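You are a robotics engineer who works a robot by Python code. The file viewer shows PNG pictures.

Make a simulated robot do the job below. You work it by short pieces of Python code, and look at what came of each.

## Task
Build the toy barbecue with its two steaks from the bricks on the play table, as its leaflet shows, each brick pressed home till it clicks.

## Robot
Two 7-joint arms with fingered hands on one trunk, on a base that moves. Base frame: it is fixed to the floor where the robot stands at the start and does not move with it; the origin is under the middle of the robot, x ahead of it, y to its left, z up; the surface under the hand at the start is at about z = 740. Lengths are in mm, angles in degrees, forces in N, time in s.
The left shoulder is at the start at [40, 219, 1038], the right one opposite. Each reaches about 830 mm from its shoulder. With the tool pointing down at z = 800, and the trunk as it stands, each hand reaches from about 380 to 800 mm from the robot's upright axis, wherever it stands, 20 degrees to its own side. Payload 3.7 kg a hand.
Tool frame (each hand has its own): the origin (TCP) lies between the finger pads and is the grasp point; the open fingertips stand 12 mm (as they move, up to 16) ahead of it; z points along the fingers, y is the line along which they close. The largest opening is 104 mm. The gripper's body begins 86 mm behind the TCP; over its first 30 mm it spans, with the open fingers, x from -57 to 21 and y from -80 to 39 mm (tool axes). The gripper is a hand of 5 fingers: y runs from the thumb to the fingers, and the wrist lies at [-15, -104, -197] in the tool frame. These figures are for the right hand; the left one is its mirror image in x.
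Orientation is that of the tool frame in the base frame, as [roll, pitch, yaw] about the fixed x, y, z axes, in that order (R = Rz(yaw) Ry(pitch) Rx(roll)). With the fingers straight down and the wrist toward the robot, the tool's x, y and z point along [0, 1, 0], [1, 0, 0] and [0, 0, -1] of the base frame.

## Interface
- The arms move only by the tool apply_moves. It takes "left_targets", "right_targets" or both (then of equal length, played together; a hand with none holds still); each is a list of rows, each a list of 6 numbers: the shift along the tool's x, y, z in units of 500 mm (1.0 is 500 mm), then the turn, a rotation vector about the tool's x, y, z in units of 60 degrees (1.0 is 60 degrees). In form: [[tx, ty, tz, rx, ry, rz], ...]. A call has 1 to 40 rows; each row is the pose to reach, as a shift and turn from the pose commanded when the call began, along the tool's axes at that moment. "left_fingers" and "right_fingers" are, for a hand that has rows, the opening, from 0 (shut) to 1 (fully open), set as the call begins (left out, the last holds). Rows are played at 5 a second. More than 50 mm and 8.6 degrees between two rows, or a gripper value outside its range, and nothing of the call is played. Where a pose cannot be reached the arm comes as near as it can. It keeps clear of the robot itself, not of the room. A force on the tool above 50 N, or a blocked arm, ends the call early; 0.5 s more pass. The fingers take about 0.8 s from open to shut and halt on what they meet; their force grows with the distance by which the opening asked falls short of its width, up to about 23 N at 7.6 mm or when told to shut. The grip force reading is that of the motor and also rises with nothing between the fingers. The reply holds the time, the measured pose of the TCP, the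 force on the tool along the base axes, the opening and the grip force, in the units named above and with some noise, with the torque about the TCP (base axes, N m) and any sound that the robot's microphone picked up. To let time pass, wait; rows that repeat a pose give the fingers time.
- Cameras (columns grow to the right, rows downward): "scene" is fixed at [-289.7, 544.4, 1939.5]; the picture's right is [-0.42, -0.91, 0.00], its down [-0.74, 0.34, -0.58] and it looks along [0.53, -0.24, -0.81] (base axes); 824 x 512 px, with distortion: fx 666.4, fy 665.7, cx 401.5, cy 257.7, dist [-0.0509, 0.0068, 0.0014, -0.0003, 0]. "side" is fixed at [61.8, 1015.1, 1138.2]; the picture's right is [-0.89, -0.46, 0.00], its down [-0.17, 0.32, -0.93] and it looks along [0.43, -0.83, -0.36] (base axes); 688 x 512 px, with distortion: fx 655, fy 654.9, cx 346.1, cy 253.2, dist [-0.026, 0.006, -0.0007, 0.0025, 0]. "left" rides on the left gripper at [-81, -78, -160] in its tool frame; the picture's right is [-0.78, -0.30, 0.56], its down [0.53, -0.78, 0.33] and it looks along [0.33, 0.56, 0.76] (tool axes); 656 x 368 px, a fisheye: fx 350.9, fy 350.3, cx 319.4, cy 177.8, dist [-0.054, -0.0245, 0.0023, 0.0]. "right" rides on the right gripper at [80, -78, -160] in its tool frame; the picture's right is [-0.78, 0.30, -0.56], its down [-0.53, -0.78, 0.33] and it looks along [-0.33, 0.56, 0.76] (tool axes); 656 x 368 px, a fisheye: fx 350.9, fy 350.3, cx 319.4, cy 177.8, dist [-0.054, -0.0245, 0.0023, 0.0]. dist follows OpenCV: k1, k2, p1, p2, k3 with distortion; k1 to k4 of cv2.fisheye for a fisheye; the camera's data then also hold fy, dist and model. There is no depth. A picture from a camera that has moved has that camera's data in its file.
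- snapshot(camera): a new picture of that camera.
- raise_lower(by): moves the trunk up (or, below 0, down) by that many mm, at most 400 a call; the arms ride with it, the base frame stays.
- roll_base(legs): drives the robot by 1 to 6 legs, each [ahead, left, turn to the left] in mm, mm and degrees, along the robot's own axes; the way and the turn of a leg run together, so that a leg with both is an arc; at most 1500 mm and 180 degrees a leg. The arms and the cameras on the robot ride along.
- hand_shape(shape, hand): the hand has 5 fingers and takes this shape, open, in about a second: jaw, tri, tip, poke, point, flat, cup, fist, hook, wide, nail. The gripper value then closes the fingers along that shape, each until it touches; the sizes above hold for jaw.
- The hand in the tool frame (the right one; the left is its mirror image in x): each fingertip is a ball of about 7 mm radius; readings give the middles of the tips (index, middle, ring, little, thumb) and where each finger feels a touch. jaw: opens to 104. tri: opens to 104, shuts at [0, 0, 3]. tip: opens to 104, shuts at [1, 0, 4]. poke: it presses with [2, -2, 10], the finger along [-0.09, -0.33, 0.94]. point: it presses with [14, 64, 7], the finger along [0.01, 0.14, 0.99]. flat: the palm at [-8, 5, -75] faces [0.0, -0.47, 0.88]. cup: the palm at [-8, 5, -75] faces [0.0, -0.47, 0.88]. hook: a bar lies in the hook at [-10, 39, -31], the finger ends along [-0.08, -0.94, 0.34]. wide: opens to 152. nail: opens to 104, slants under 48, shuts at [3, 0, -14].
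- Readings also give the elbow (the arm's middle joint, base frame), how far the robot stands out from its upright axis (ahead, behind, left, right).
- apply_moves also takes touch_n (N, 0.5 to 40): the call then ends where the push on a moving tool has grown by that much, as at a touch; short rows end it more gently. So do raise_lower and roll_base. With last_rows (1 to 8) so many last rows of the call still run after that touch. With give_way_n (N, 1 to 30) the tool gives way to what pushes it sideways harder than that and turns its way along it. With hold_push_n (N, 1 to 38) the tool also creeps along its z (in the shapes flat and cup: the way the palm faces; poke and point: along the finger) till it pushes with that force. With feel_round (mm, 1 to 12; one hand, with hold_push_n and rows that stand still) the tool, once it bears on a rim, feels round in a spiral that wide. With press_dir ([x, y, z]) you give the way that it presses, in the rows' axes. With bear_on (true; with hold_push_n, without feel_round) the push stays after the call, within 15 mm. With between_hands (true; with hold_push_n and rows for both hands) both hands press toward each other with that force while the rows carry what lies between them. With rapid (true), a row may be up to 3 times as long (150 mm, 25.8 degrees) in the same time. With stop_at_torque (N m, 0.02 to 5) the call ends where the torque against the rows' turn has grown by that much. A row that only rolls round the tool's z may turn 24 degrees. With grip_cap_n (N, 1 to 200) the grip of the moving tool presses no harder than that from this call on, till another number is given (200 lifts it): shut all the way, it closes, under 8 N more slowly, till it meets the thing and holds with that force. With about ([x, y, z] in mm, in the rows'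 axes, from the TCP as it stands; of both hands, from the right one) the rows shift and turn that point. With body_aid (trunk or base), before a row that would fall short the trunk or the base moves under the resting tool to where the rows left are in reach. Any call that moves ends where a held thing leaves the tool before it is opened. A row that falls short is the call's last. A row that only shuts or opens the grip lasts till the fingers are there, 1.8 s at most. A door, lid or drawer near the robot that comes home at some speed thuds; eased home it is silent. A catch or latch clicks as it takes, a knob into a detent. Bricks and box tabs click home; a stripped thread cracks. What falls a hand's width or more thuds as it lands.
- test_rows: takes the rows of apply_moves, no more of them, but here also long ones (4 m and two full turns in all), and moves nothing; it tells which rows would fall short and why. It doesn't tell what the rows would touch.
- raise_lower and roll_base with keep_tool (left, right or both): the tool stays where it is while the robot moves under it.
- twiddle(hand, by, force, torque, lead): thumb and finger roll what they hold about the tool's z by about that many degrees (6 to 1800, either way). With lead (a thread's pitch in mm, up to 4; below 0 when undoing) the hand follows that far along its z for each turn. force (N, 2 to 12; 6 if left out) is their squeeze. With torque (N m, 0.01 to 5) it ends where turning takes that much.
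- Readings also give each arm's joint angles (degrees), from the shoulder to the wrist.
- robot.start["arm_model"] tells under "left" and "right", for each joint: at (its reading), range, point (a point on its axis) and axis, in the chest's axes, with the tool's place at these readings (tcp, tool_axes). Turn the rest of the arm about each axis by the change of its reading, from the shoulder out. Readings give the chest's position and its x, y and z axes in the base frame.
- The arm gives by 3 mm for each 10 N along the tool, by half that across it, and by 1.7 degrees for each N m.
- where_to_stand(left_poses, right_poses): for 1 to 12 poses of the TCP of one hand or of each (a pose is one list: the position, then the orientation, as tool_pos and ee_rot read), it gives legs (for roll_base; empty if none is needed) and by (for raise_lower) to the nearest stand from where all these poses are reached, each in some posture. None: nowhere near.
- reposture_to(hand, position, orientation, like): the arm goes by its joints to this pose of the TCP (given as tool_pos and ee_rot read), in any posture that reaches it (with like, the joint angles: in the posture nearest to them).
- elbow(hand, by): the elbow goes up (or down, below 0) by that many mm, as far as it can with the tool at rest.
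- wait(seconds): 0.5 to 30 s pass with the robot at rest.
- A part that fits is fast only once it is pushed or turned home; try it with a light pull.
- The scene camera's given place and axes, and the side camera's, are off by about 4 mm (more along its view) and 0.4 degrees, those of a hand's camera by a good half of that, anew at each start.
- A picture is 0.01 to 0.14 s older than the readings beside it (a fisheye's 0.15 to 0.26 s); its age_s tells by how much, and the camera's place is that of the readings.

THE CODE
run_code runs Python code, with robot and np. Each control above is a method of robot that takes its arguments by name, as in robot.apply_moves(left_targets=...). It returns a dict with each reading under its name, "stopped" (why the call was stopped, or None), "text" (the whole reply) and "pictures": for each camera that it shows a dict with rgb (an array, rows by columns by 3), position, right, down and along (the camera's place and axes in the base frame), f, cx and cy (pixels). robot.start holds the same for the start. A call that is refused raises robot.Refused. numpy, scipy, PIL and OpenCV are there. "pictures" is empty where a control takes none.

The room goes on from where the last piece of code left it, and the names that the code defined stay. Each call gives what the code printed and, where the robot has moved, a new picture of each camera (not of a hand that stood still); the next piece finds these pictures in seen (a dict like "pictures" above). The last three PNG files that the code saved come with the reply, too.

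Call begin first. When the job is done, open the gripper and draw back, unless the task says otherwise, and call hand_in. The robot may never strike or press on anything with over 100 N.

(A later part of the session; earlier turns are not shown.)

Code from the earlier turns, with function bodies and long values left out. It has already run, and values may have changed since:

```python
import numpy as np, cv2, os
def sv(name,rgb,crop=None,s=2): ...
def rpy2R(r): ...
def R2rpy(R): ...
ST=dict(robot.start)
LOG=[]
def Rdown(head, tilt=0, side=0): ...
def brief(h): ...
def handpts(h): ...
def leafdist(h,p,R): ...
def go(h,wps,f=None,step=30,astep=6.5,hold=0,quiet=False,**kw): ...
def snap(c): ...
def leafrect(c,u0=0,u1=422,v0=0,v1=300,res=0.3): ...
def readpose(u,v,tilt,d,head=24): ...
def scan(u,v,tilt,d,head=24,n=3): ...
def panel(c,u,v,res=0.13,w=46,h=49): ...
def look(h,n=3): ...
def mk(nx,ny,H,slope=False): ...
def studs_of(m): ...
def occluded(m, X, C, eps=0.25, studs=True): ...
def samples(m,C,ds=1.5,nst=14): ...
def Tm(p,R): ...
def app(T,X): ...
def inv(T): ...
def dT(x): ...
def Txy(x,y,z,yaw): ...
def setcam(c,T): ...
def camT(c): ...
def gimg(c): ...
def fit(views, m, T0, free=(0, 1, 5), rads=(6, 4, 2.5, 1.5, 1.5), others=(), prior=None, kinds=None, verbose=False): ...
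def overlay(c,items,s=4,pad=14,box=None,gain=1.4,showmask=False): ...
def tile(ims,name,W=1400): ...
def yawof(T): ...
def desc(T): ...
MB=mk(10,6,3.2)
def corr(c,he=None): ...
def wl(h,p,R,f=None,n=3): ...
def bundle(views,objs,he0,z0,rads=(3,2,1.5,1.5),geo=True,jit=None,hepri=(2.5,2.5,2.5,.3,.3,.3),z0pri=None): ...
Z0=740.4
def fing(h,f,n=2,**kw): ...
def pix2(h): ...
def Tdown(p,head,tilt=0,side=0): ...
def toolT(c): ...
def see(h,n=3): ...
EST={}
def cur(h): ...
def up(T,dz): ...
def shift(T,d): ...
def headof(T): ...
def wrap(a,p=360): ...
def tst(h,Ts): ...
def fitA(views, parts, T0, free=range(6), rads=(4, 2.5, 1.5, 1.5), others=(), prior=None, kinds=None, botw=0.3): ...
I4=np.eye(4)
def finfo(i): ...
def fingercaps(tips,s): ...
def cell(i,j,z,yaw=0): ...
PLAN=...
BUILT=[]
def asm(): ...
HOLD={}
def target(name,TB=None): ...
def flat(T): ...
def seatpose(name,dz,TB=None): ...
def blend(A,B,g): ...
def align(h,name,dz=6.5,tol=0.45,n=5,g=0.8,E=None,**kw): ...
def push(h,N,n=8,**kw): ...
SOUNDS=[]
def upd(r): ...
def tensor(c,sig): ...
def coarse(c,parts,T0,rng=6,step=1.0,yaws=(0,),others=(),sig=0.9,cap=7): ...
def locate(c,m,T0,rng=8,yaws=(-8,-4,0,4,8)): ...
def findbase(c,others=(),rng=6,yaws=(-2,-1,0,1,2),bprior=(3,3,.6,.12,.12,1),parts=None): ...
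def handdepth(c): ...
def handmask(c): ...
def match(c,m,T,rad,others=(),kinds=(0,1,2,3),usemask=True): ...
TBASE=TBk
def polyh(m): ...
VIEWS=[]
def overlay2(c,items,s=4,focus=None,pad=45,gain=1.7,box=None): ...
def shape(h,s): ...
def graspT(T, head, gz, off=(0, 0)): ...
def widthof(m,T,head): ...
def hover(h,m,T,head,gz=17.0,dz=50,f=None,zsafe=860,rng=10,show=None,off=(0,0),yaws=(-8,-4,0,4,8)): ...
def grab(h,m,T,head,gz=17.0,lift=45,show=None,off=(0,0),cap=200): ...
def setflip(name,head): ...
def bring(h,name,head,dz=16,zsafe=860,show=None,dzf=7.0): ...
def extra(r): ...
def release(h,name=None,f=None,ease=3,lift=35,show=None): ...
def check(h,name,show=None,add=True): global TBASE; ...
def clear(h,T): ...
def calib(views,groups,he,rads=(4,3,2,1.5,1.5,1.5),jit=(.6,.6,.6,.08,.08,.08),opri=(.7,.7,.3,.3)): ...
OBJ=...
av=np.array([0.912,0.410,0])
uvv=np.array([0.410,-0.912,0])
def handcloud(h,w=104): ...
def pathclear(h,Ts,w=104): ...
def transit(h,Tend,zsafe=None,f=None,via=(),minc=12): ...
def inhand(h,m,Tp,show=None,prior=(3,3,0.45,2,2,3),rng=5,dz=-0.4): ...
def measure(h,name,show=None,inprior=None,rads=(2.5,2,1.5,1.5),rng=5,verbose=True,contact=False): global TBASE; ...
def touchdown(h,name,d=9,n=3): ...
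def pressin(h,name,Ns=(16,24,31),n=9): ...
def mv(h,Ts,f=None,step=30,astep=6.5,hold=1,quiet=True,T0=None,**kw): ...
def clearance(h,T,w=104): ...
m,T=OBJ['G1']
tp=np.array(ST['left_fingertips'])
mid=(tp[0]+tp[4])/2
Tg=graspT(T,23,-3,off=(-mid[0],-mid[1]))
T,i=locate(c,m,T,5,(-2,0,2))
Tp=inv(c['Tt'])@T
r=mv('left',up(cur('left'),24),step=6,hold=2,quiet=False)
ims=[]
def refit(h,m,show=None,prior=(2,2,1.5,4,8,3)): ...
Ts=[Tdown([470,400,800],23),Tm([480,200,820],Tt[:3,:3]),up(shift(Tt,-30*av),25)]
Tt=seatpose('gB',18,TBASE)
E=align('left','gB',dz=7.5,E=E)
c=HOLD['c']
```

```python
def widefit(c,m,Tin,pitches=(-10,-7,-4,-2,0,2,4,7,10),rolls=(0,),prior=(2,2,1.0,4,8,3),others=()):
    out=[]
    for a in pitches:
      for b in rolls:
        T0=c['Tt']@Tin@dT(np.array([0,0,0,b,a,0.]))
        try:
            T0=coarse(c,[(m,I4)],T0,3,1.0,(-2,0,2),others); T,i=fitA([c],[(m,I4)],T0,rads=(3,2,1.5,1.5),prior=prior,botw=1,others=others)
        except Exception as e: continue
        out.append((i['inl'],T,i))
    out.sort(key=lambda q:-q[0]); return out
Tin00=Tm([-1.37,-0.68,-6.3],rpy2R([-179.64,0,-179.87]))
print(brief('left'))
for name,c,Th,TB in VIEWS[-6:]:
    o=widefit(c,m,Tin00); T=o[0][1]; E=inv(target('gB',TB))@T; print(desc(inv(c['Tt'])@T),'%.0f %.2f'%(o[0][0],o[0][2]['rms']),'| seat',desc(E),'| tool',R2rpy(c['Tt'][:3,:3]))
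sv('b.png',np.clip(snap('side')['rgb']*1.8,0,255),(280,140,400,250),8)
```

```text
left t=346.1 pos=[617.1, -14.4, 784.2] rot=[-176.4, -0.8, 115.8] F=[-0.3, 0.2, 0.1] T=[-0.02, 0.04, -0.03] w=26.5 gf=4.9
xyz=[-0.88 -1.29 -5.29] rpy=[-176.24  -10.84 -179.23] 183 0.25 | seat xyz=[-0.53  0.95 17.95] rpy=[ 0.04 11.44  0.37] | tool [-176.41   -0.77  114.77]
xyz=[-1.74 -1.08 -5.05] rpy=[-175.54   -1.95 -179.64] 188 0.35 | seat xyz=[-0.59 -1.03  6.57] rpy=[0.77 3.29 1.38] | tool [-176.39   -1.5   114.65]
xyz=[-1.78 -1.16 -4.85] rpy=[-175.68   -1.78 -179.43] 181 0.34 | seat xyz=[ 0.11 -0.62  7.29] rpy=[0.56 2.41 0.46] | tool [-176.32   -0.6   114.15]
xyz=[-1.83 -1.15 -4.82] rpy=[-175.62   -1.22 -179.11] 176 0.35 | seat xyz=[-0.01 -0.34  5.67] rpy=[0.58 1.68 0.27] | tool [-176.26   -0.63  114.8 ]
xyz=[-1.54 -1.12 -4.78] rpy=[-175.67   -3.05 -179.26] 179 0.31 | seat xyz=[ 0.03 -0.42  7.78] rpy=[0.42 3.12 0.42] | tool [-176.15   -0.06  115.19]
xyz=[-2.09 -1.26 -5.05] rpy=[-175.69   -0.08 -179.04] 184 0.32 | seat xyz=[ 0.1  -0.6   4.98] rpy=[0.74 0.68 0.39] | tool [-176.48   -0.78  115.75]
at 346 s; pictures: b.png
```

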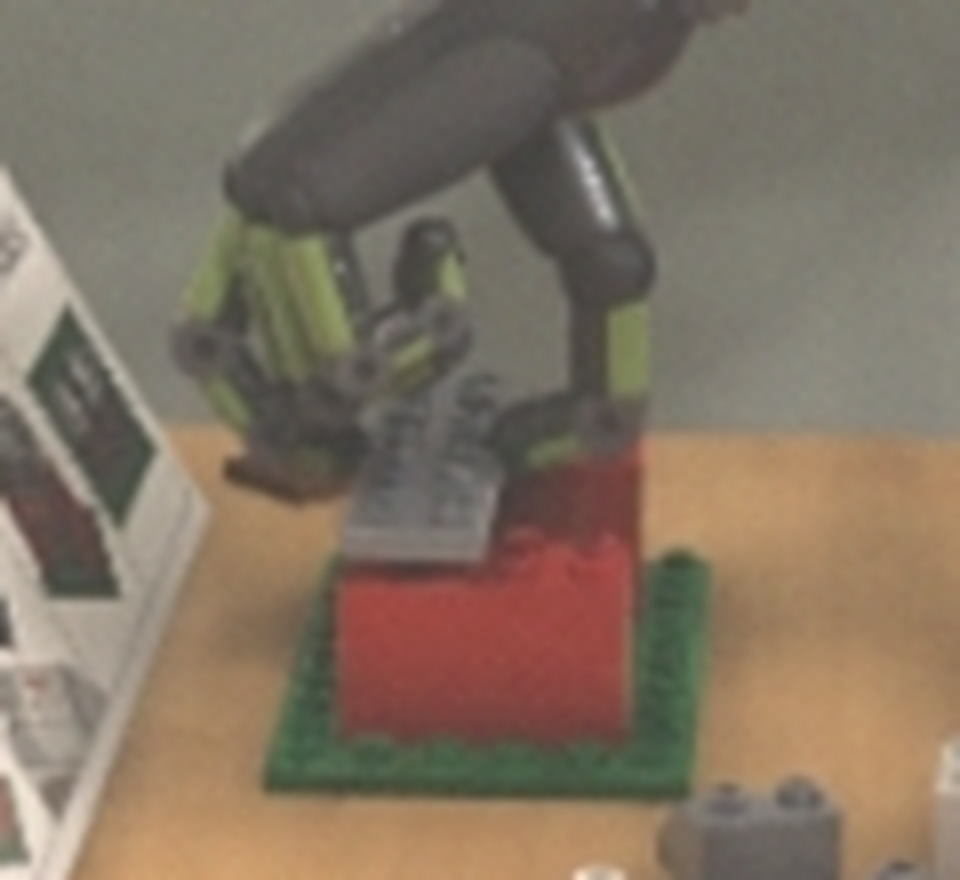

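```python
HOLD['Tin']=inv(c['Tt'])@T; HOLD['Tin0']=HOLD['Tin'].copy()
mv('left',seatpose('gB',3.0),step=1,hold=2,touch_n=2.5,quiet=False); E=measure('left','gB',contact=True)
r=push('left',3,6); E=measure('left','gB',contact=True); print(r.get('left_touch'))
c=HOLD['c']; tile([overlay2(c,[(m,HOLD['Th'])]+[(a,HOLD['TB']@b) for a,b in asm()],s=4,pad=20)],'a.png')
sv('b.png',np.clip(snap('side')['rgb']*1.8,0,255),(290,160,390,250),7)
```

```text
left t=347.3 pos=[619.0, -15.4, 783.5] rot=[-175.7, -0.3, 115.2] F=[-1.1, -1.3, 2.0] T=[0.02, -0.01, -0.01] w=25.8 gf=5.3 | err 1.5 0.2  []
 part vs seat [-0.13  0.02  3.24] [-0.33  0.22  0.05] | in [-1.66 -0.84 -4.5 ] inl 177 rms 0.33 | base [604.45 -23.09 739.94] -65.79 inl 361 rms 0.48
left t=348.7 pos=[619.3, -15.0, 783.4] rot=[-175.7, -0.3, 115.2] F=[-0.3, -1.4, 3.3] T=[-0.03, -0.02, 0.01] w=25.9 gf=4.5 [-0.59, -0.67, 2.61] | stop: None []
 part vs seat [-0.23  0.13  3.05] [-0.9   0.16  0.03] | in [-1.45 -0.6  -4.54] inl 172 rms 0.32 | base [604.79 -22.54 740.04] -65.94 inl 353 rms 0.48
[[-0.3, 15.1, -9.4], None, None, None, [2.4, -16.9, -8.2]]
at 349 s; pictures: scene, side, a.png, b.png
```

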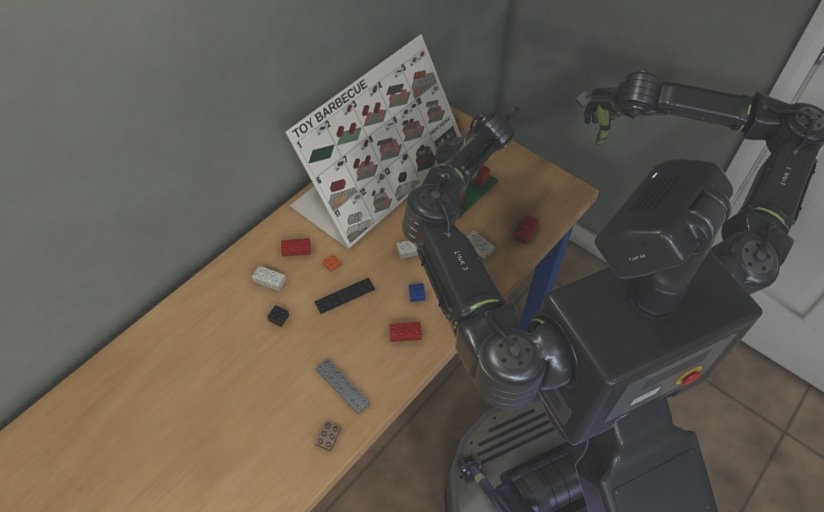

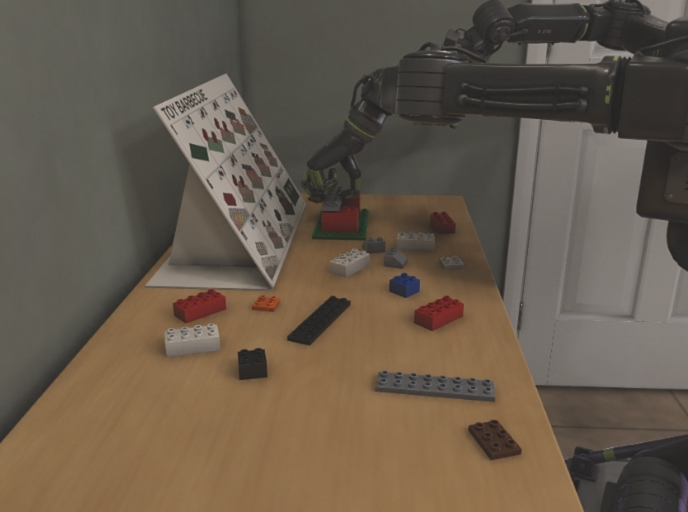

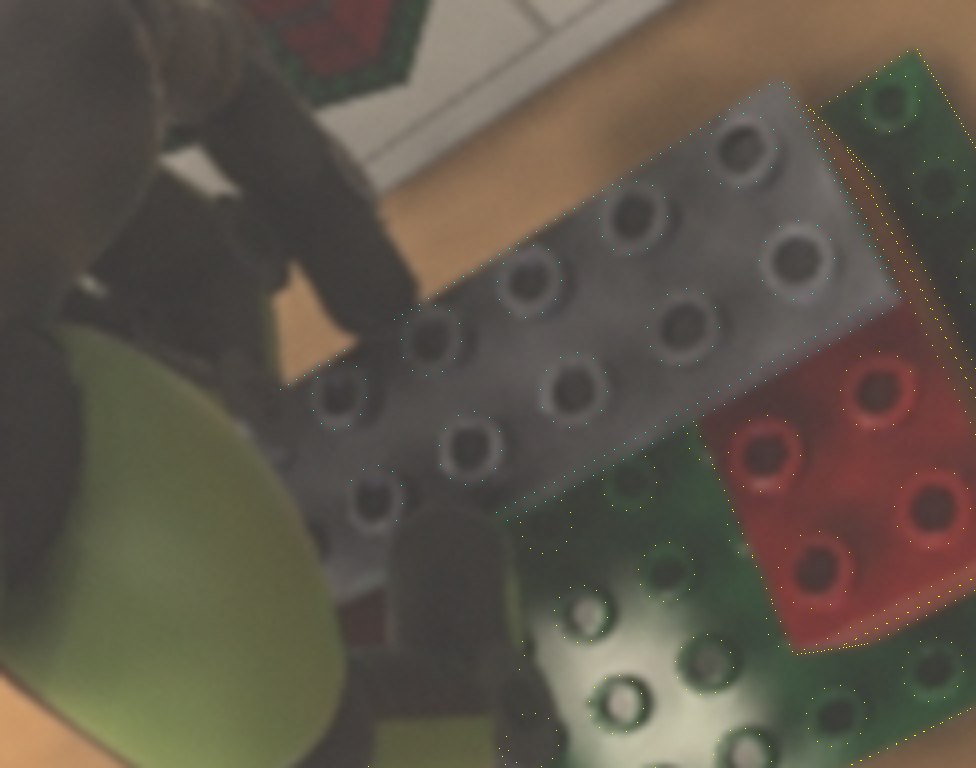

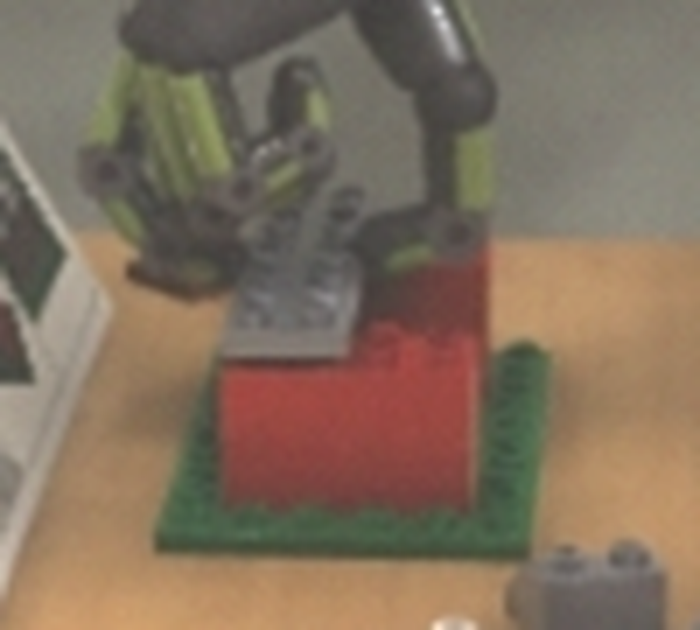

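```python
fing('left',0.43,3); EST['left']=pix2('left'); mv('left',up(cur('left'),45),step=8,hold=1)
T0=cur('left'); mv('left',Tdown(T0[:3,3]+[0,0,15],24),hold=2)
ims=[]; E=check('left','gB',ims,add=False)
shape('left','poke'); print(ST['left_fingertips']); tile(ims,'a.png')
```

```text
CHECK gB [-0.18 -0.22  0.67] [-0.41  0.82  0.24] inl 251 rms 0.35 | base [606.03 -22.84 742.2 ] -66.00 inl 500 rms 0.53
[[-2.0, 6.4, 5.5], [9.4, -2.7, -42.3], [25.3, -7.0, -49.1], [37.9, -9.3, -55.9], [-9.3, -0.8, -39.5]]
at 354 s; pictures: scene, left, side, a.png
```

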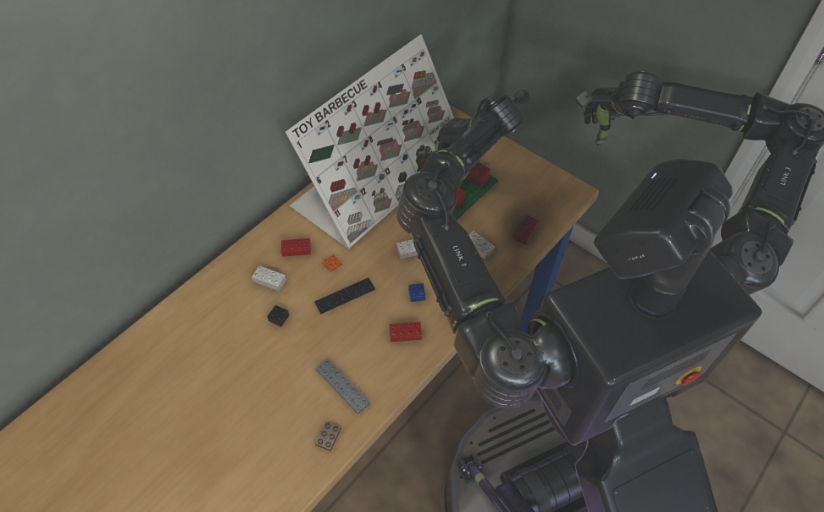

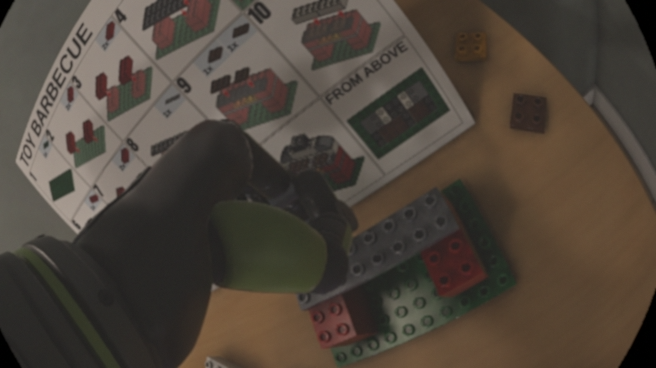

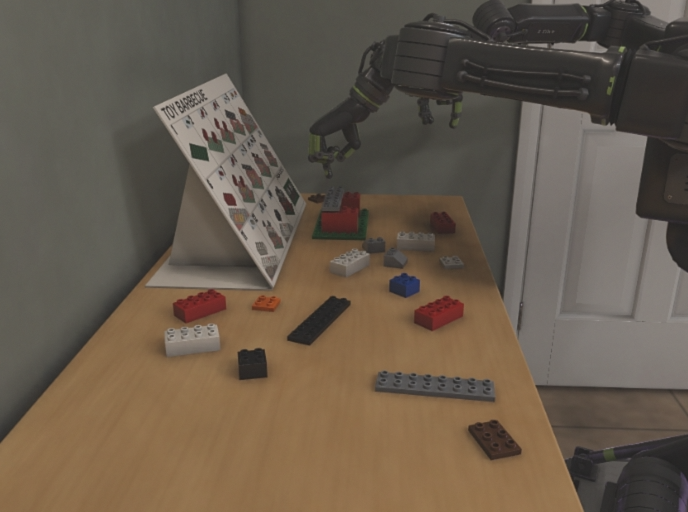

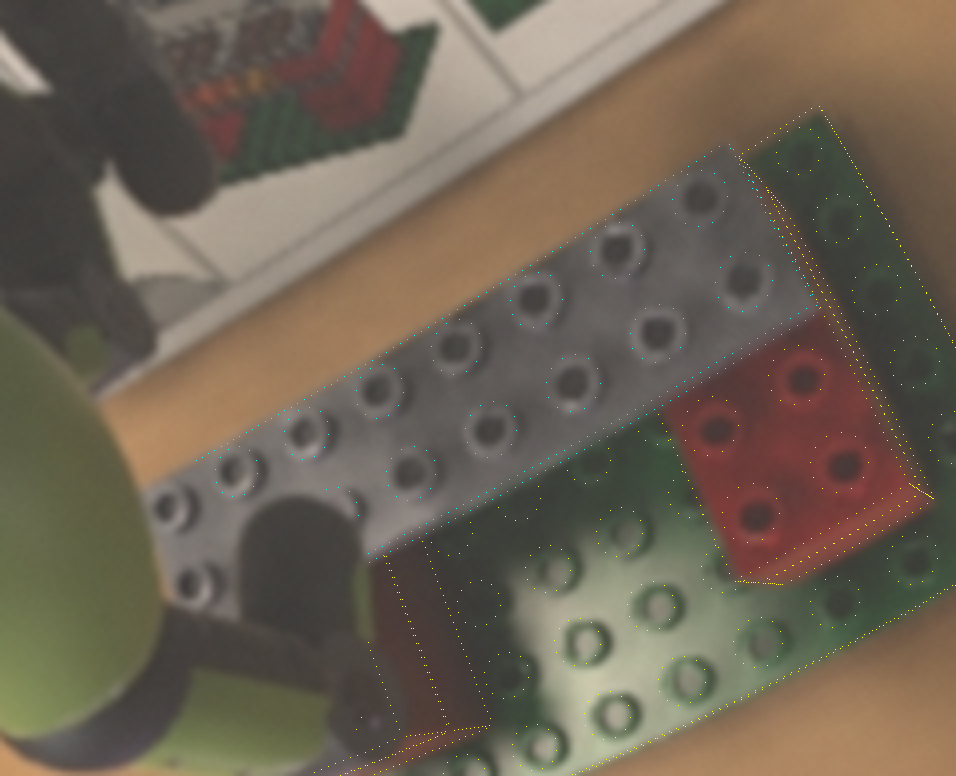

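```python
def check(h,name,show=None,add=True,dz=0):
    global TBASE
    c=see(h); m,Tp=PLAN[name]; parts=[(MB,I4)]+[PLAN[k] for k in BUILT if k!=name]
    T1,j=findbase(c,rng=8,parts=parts+[(m,up(Tp,dz))]); TBASE=Txy(T1[0,3],T1[1,3],Z0,yawof(T1))
    TB,j=findbase(c,[(dict(m,grow=1),TBASE@up(Tp,dz))],rng=2,yaws=(0,),parts=parts); TBASE=Txy(TB[0,3],TB[1,3],Z0,yawof(TB))
    oth=[(a,TB@b) for a,b in parts]
    Th,i=fitA([c],[(m,I4)],TB@up(Tp,dz),rads=(3,2,1.5,1.5),prior=(2,2,2,3,3,3),others=oth); E=inv(TB@Tp)@Th
    print(' CHECK',name,E[:3,3],R2rpy(E[:3,:3]),'inl %.0f rms %.2f'%(i['inl'],i['rms']),'| base',TB[:3,3],'%.2f inl %.0f rms %.2f'%(yawof(TB),j['inl'],j['rms']))
    if show is not None: show.append(overlay2(c,[(m,TB@up(Tp,dz))]+oth,s=4,pad=30))
    if add and name not in BUILT: BUILT.append(name)
    HOLD['c']=c
    return E
def poke(h,name,at=(0,0),head=None,Ns=(14,22,30),n=9,zoff=3.0,ret=25):
    m,Tp=PLAN[name]; X=app(TBASE@Tp,[at[0],at[1],m['H']+zoff]); head=yawof(TBASE)+90 if head is None else head
    R=Rdown(head); tip=np.array(ST[h+'_fingertips'][0]); Tc=Tm(X+[0,0,7.5]-R@tip,R)
    mv(h,up(Tc,12),step=20,hold=2); tip=np.array(ST[h+'_fingertips'][0]); Tc=Tm(X+[0,0,7.5]-R@tip,R)
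    r=mv(h,up(Tc,-6),step=2,hold=1,touch_n=3); print('  tip over part top by %.1f'%(app(pix2(h),tip)[2]-7-(X[2]-zoff)),r.get(h+'_touch'))
    k=len(SOUNDS); ok=False
    for N in Ns:
        r=push(h,N,n,press_dir=[0,0,1]); t=np.array(ST[h+'_fingertips'][0]); print('  tip',app(inv(TBASE@Tp),app(pix2(h),t))-[0,0,m['H']])
        if any('click' in s for t,s in SOUNDS[k:]): ok=True; break
    push(h,2,6,press_dir=[0,0,1]); mv(h,up(cur(h),ret),step=10,hold=1)
    return ok
TBASE=flat(HOLD['TB']); TBASE[2,3]=Z0
upd(robot.wait(seconds=0.6)); print(ST['left_fingertips'])
ok=poke('left','gB'); print(ok)
```

```text
[[-2.4, -0.5, 2.1], [9.6, -4.1, -46.9], [25.6, -6.7, -55.6], [37.0, -9.3, -60.7], [-6.3, -3.0, -41.6]]
left t=357.8 pos=[619.2, -14.8, 805.0] rot=[180.0, 0.1, 113.9] F=[0.3, 0.1, 0.8] T=[0.03, 0.02, 0.01] w=0.0 gf=0.1 | err 5.7 0.2 stopped in row 8 (left hand): the force on the tool changed by as much as was asked;  []
  tip over part top by 3.1 [[-2.7, 3.1, 9.8], None, None, None, None]
left t=359.8 pos=[620.5, -14.3, 803.2] rot=[179.4, 0.5, 114.1] F=[-0.7, 1.4, 13.6] T=[-0.04, -0.06, 0.02] w=0.0 gf=0.1 [0.69, 1.18, 11.36] | stop: None []
  tip [ 1.2  -0.37  9.7 ]
left t=362.1 pos=[619.5, -15.5, 803.3] rot=[179.2, 0.7, 114.1] F=[-4.8, 2.7, 22.5] T=[-0.09, -0.08, -0.02] w=0.0 gf=0.0 [-1.03, 1.72, 20.61] | stop: None []
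  tip [ 1.81 -0.15  8.42]
  >> heard: click
left t=364.4 pos=[620.2, -13.9, 800.9] rot=[178.9, 1.0, 114.1] F=[-1.9, 1.9, 29.4] T=[-0.1, -0.08, -0.03] w=0.0 gf=0.0 [-3.0, 1.8, 28.32] | stop: None []
  tip [0.22 0.73 7.51]
left t=366.1 pos=[618.5, -13.4, 802.5] rot=[179.8, 0.1, 114.3] F=[1.0, 0.2, 2.3] T=[-0.02, -0.04, 0.0] w=0.0 gf=0.1 [-1.76, -0.51, 8.72] | stop: None []
True
at 368 s; pictures: scene, left, side
```

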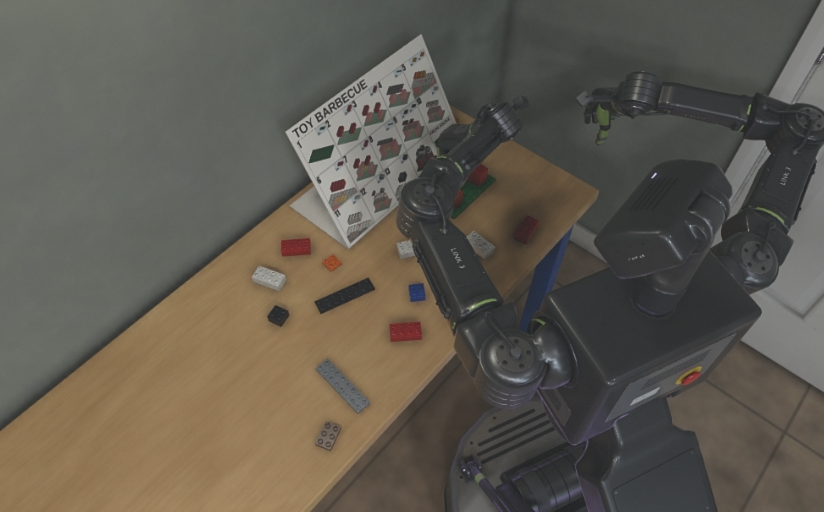

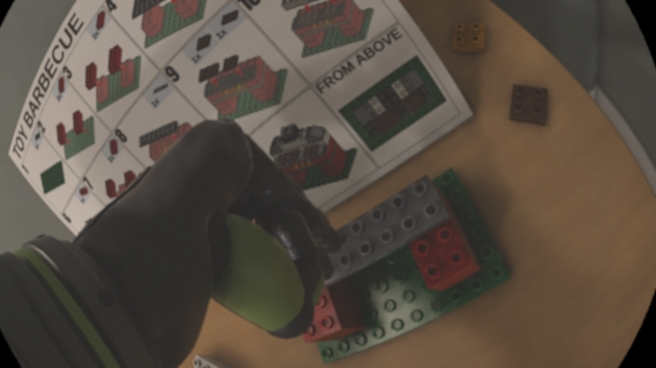

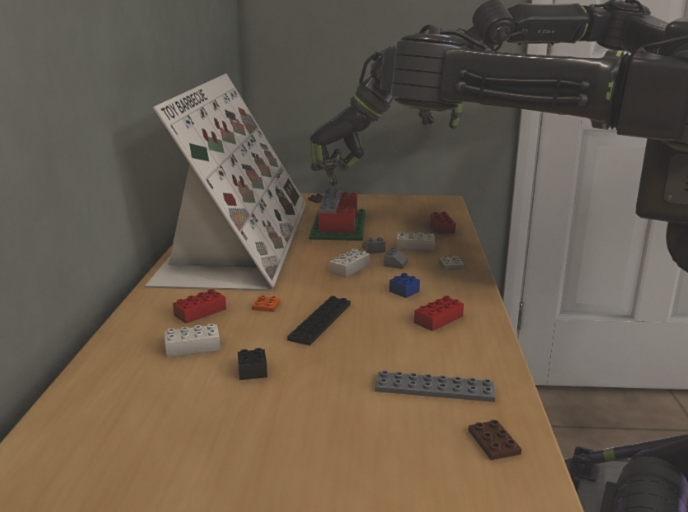

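```python
def rebase(h,rng=10,parts=None,yaws=(-3,-2,-1,0,1,2,3)):
    global TBASE
    c=see(h); TB,j=findbase(c,rng=rng,parts=parts,yaws=yaws); print(' base',TB[:3,3],'%.2f inl %.0f rms %.2f A=%.1f'%(yawof(TB),j['inl'],j['rms'],TB[:3,3]@av))
    assert j['rms']<0.56
    TBASE=Txy(TB[0,3],TB[1,3],Z0,yawof(TB)); return c
BUILT.append('gB')
rebase('left')
for x in (48,-48):
    print(poke('left','gB',at=(x,0),Ns=(26,),n=11,zoff=0)); rebase('left')
```

```text
base [608.69 -18.89 740.1 ] -65.99 inl 603 rms 0.49 A=547.4
left t=370.9 pos=[642.1, -54.0, 800.9] rot=[-180.0, 0.3, 113.9] F=[-0.6, -0.5, 0.3] T=[0.0, 0.02, 0.04] w=0.0 gf=0.1 | err 4.8 0.3 stopped in row 8 (left hand): the force on the tool changed by as much as was asked;  []
  tip over part top by -0.9 None
left t=373.6 pos=[643.4, -53.9, 801.4] rot=[179.2, 0.5, 114.0] F=[-1.4, 1.4, 26.0] T=[-0.09, -0.06, 0.03] w=0.0 gf=0.0 [0.75, 1.37, 22.04] | stop: None []
  tip [49.13 -0.8   7.29]
left t=375.3 pos=[642.5, -54.1, 804.2] rot=[180.0, 0.1, 113.9] F=[1.5, -0.9, 2.5] T=[0.0, -0.01, -0.01] w=0.0 gf=0.1 [-1.74, -0.64, 8.4] | stop: None []
False
 base [615.26 -15.38 740.33] -64.11 inl 379 rms 0.55 A=554.8
left t=380.2 pos=[608.6, 37.0, 803.0] rot=[180.0, -0.1, 115.7] F=[-0.3, -1.0, 0.7] T=[0.03, -0.01, -0.03] w=0.0 gf=0.0 | err 6.7 0.2 stopped in row 9 (left hand): the force on the tool changed by as much as was asked;  []
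  tip over part top by 1.2 [[-3.4, 3.8, 11.1], None, None, None, None]
left t=382.9 pos=[612.7, 38.6, 795.8] rot=[179.4, 0.9, 116.2] F=[5.4, 4.9, 25.4] T=[-0.29, 0.16, 0.01] w=0.0 gf=0.0 [3.1, 3.34, 20.9] | stop: None []
  tip [-44.35  -7.33   6.75]
left t=384.3 pos=[607.0, 36.3, 803.2] rot=[179.9, -0.1, 115.9] F=[-0.9, -1.5, 4.8] T=[-0.02, 0.0, -0.02] w=0.0 gf=0.0 [-2.46, -0.63, 11.61] | stop: None []
False
 base [617.48 -11.65 740.75] -67.34 inl 807 rms 0.39 A=558.4
at 385 s; pictures: scene, left, side
```

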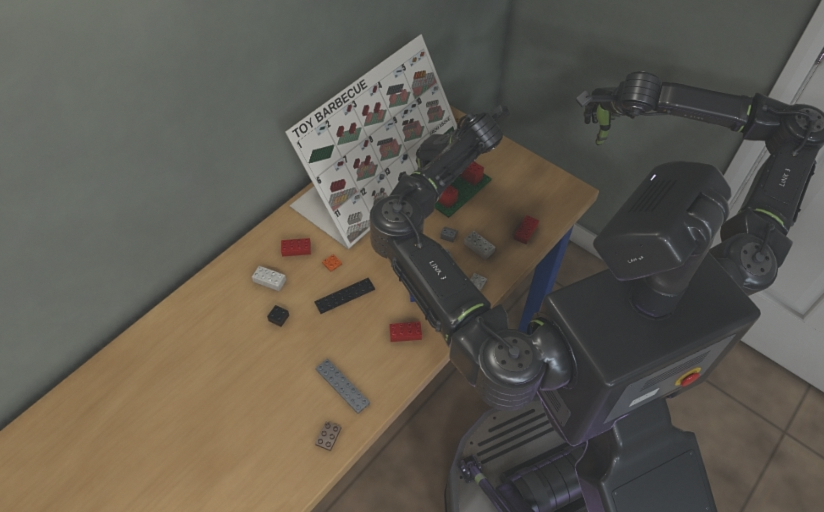

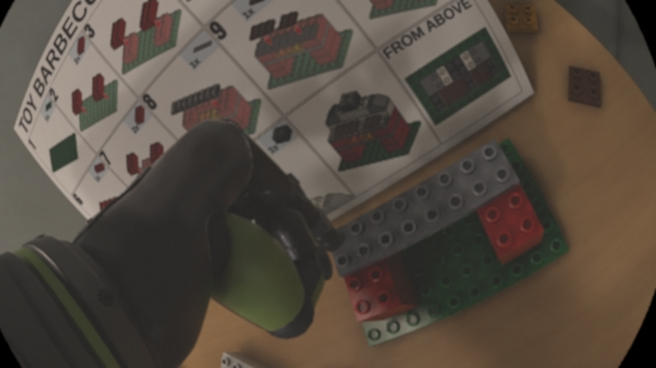

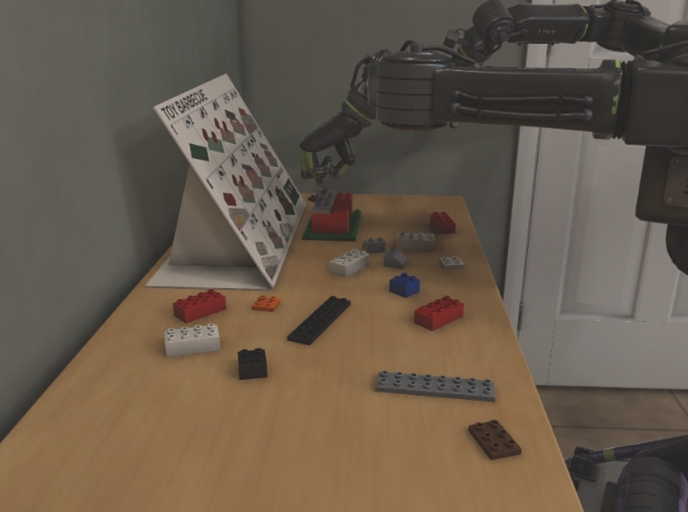

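```python
mv('left',shift(up(cur('left'),25),-15*av),hold=1)
shape('left','tri'); fing('left',0.8,3); rebase('left',5)
Tg=graspT(TBASE@PLAN['r3L'][1],23,17); print(clearance('left',Tg,84))
mv('left',[up(Tg,30),Tg],step=10,hold=2,touch_n=4)
fing('left',0,3,grip_cap_n=12); print(brief('left'))
Tnew=Txy(*(523*av+270*uvv)[:2],Z0,-66.5); D=Tnew@inv(TBASE)
r=mv('left',up(D@cur('left'),0.3),step=5,hold=2,touch_n=12,quiet=False)
fing('left',0.8,2,grip_cap_n=200); mv('left',up(cur('left'),45),step=12,hold=2)
TBASE=Tnew; ims=[]; check('left','gB',ims); tile(ims,'a.png')
```

```text
base [617.55 -10.84 740.  ] -67.35 inl 699 rms 0.43 A=558.8
(np.float64(24.75108605406289), np.float64(222.71769346099427))
left t=394.1 pos=[598.3, 33.2, 783.9] rot=[-179.8, 0.0, 113.1] F=[1.0, 0.6, -0.3] T=[0.0, 0.03, -0.02] w=57.9 gf=11.7
left t=396.3 pos=[568.9, 11.5, 783.0] rot=[-179.9, -0.1, 113.6] F=[0.6, 0.2, 0.6] T=[0.0, -0.04, 0.0] w=57.4 gf=11.9 | err 1.1 0.2  []
 CHECK gB [-0.09 -0.11 -0.12] [-0.16 -0.17  0.04] inl 346 rms 0.31 | base [586.27 -32.74 739.76] -66.39 inl 412 rms 0.46
at 399 s; pictures: scene, left, side, a.png
```

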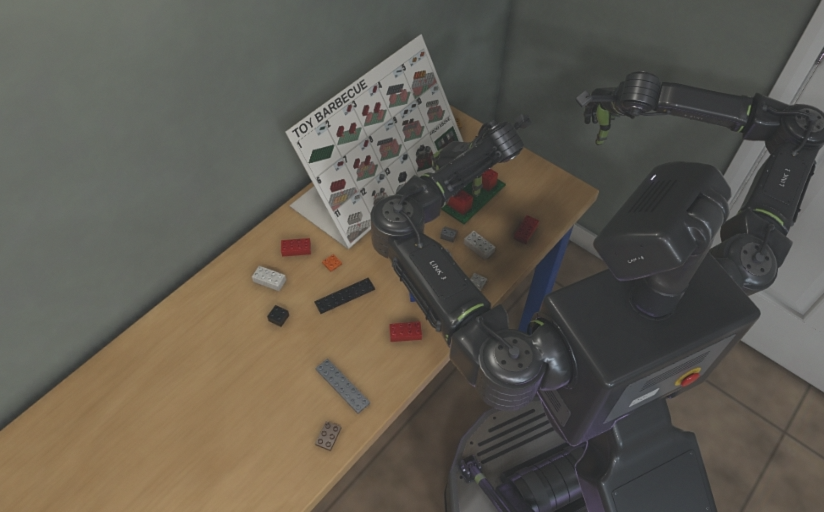

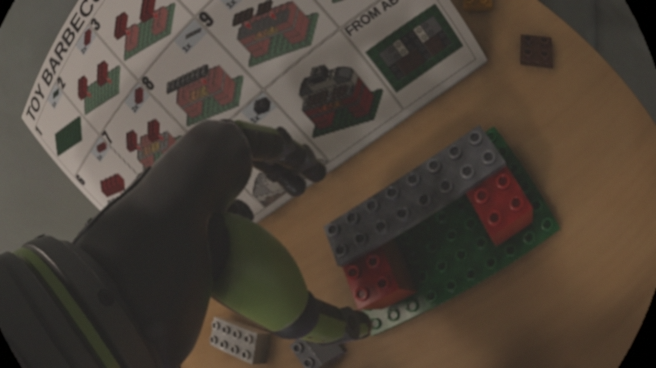

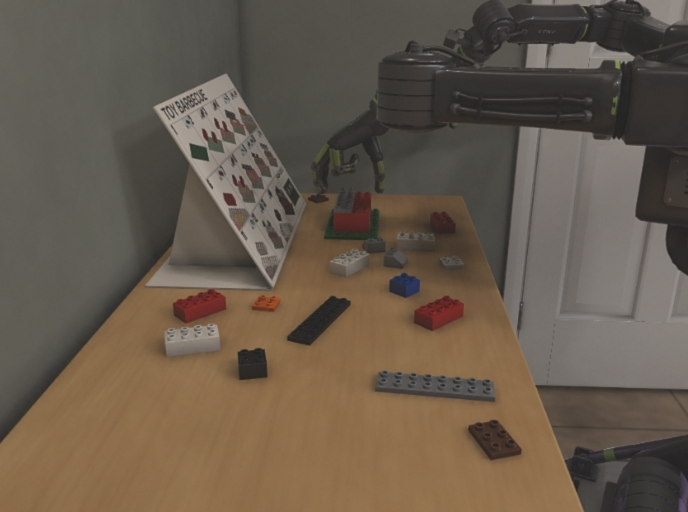

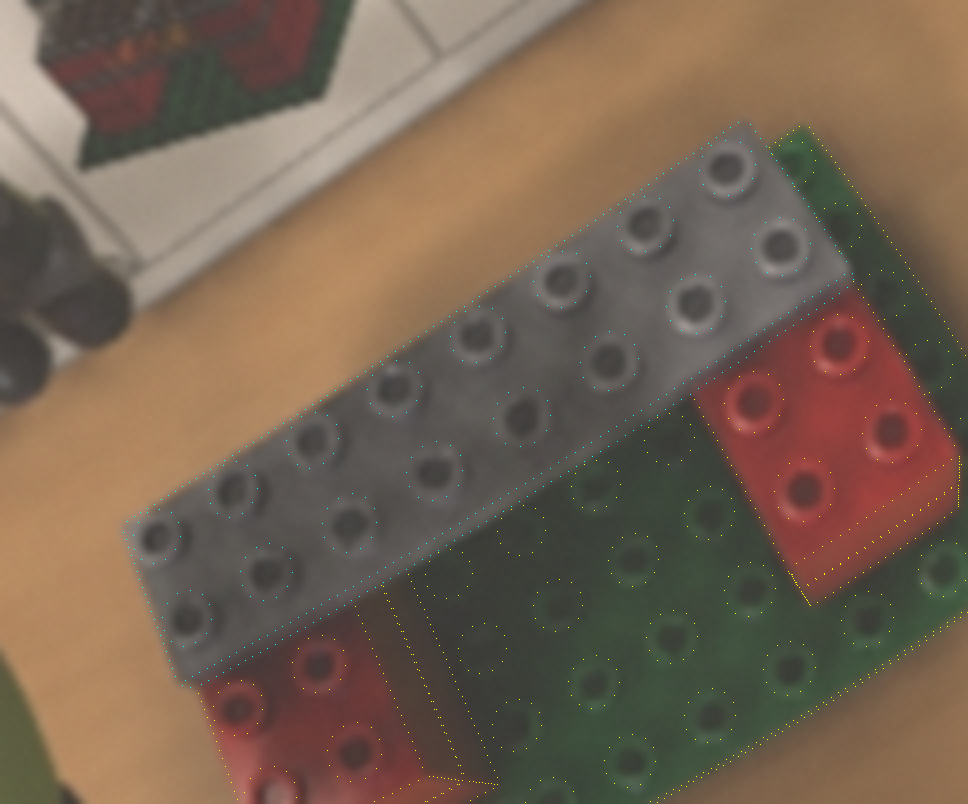

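```python
transit('left',Tdown([420,330,850],-10),850)
m,T=OBJ['G2']
for hd in (-72,108):
    Tg=graspT(T,hd,-8); print(hd,tst('left',[up(Tg,100),Tg])[:400])
m,T=OBJ['B3']
for hd in (41,-49,-139):
    Tg=graspT(T,hd,-8); print(hd,tst('left',[up(Tg,100),Tg])[:400])
print(ST['trunk travel left (down, up)'],ST['chest position'])
```

```text
-72 every row is in reach
108 left hand would fall short: row 10 (row 10: joint 3, 6 at its end (1 is at the shoulder); short by 21.0 mm and 12.0 degrees; another posture of the arm reaches the last pose; with body_aid the robot looks for a place from which the rows are in reach)
41 left hand would fall short: row 3, 4, 5, 6, 7 (row 3: joint 4 at its end (1 is at the shoulder); short by 20.0 mm and 3.0 degrees; another posture of the arm reaches the last pose; with body_aid the robot looks for a place from which the rows are in reach)
-49 every row is in reach
-139 every row is in reach
[-274.0, 198.0] [0.3, 0.3, 1036.0]
at 403 s; pictures: scene, left, side
```

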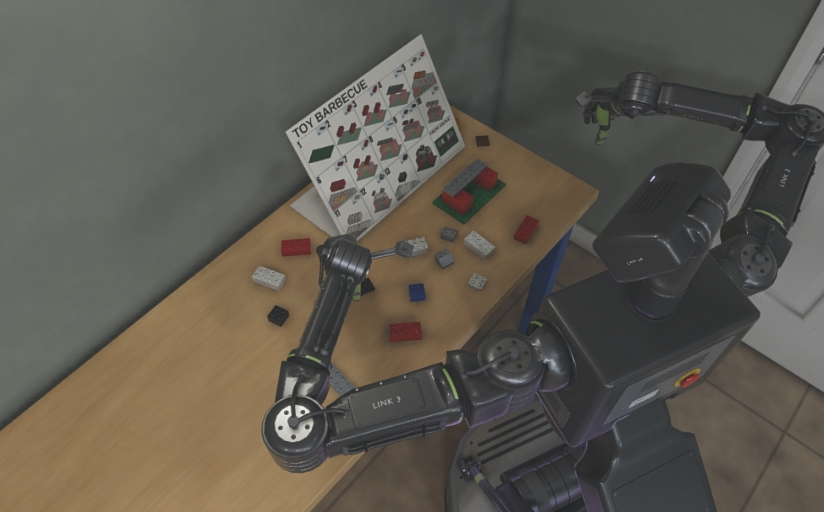

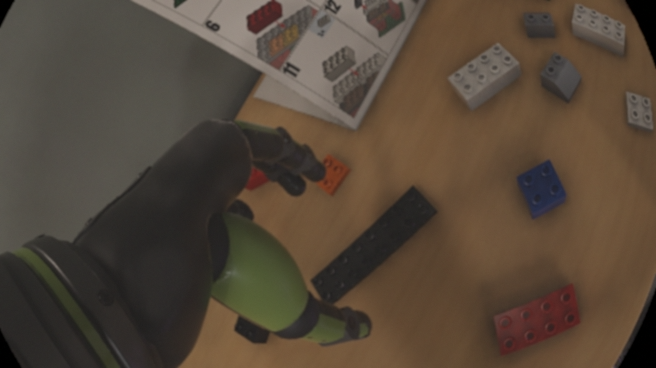

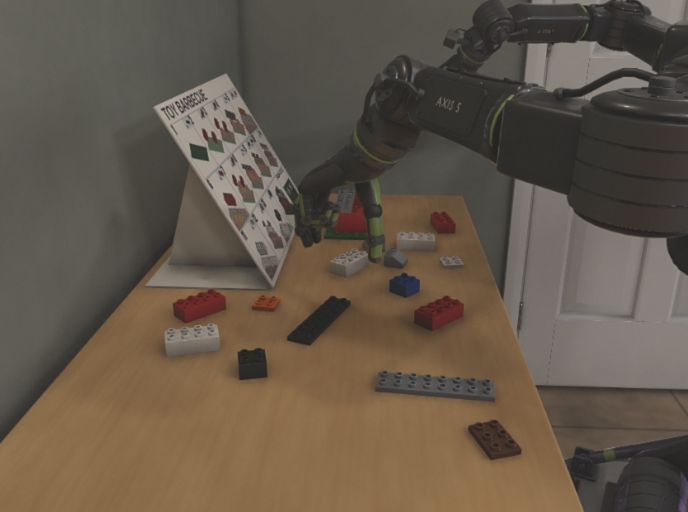

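```python
def nailshape(h,f=0.41):
    if ST[h+'_shape']!='nail': shape(h,'nail')
    fing(h,f,5)
def nailgrab(h,m,T,head,xoff=None,cap=5,show=None,lift=24,N=3):
    s=1 if h=='right' else -1; xoff=0.3*s if xoff is None else xoff   # where the part's middle should lie along the tool's x
    mv(h,graspT(T,head,14,off=(-xoff,0.7)),step=15,hold=3,touch_n=4)
    c=see(h); T,i=locate(c,m,T,3,(-1,0,1)); print(' found',desc(T),'inl %.0f rms %.2f'%(i['inl'],i['rms']))
    for k in range(4):
        Tg=graspT(T,head,-4,off=(-xoff,0.7)); r=mv(h,blend(cur(h),Tg,1 if k==0 else 0.8),step=6,hold=2,touch_n=2.5); assert not r['stopped']
        c=see(h); T,i=locate(c,m,T,3,(-1,0,1)); Tp=inv(c['Tt'])@T; print(' over',desc(Tp))
        if abs(Tp[0,3]-xoff)<0.6 and abs(Tp[1,3]+0.7)<1.5: break
    r=mv(h,up(cur(h),-7),step=1.2,hold=1,touch_n=2)
    r=push(h,N,4)
    r=push(h,N,8,**{h+'_fingers':0.0},grip_cap_n=cap); print(r.get(h+'_touch'))
    c=see(h); T,i=locate(c,m,T,4,(-2,0,2)); Tp=inv(c['Tt'])@T; print(' shut',desc(Tp),'inl %.0f rms %.2f'%(i['inl'],i['rms']))
    r=mv(h,up(cur(h),lift),step=5,hold=2); print(r.get(h+'_touch'),ST[h+'_grip_width'])
    HOLD['Tin']=shift(Tp,[0,0,1]); HOLD['Tflat']=HOLD['Tin'].copy(); HOLD['TB']=None; refit(h,m,show)
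def refit(h,m,show=None,pitches=(-9,-6,-3,0,3,6,9)):
    c=see(h,4); o=widefit(c,m,HOLD['Tin'],pitches,prior=(2,2,0.8,5,8,3)); T,i=o[0][1:]
    HOLD.update(Tin=inv(c['Tt'])@T,c=c); HOLD['Tin0']=HOLD['Tin'].copy(); print(' in hand',desc(HOLD['Tin']),'inl %.0f rms %.2f'%(i['inl'],i['rms']),'w',ST[h+'_grip_width'],ST[h+'_grasp_force'])
    if show is not None: show.append(overlay2(c,[(m,T)],4,pad=20))
nailshape('left')
m,T=OBJ['G2']; ims=[]
T=hover('left',m,T,-72,gz=0,dz=50,f=0.41,zsafe=830,show=ims); print(ST['left_elbow'],ST['left_grip_width'],ST['left_fingertips'])
nailgrab('left',m,T,-72,show=ims); tile(ims,'a.png',1800)
```

```text
found xyz=[256.81 420.82 740.4 ] rpy=[ 0.    0.   18.64] inl 225 rms 0.43
[-55.7, 522.4, 1028.9] 42.9 [[-0.8, 28.6, -13.6], [9.3, -4.4, -47.1], [25.1, -6.8, -55.3], [35.9, -7.8, -62.9], [-1.3, -28.8, -14.8]]
 found xyz=[255.42 420.48 740.4 ] rpy=[ 0.    0.   18.74] inl 226 rms 0.35
 over xyz=[-0.06 -0.95 -4.32] rpy=[179.83  -0.05   0.14]
left t=415.1 pos=[256.0, 420.8, 734.4] rot=[-179.9, 0.0, 18.9] F=[0.1, 0.0, 1.7] T=[-0.07, 0.01, 0.02] w=42.8 gf=0.1 | err 5.5 0.1 stopped in row 5 (left hand): the force on the tool changed by as much as was asked;  []
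left t=416.1 pos=[255.8, 420.6, 734.1] rot=[-179.9, 0.0, 18.9] F=[0.7, 0.0, 4.0] T=[-0.09, 0.0, -0.03] w=42.7 gf=0.0 [0.77, 0.06, 2.89] | stop: None []
left t=418.9 pos=[255.6, 420.7, 733.9] rot=[-179.8, -0.1, 18.9] F=[0.0, 0.4, 3.5] T=[-0.01, 0.02, 0.02] w=26.6 gf=5.2 [0.36, 1.29, 3.0] | stop: None []
[[-0.9, 15.3, -10.4], None, None, None, [0.7, -15.8, -10.1]]
 shut xyz=[-0.42 -0.82 -6.75] rpy=[179.81  -0.09   0.45] inl 181 rms 0.35
[[-0.7, 15.9, -10.2], None, None, None, [-0.4, -15.7, -8.9]] 26.3
 in hand xyz=[-0.27 -0.54 -5.87] rpy=[-179.87    3.95    0.43] inl 183 rms 0.37 w 26.3 4.8
at 420 s; pictures: scene, left, side, a.png
```

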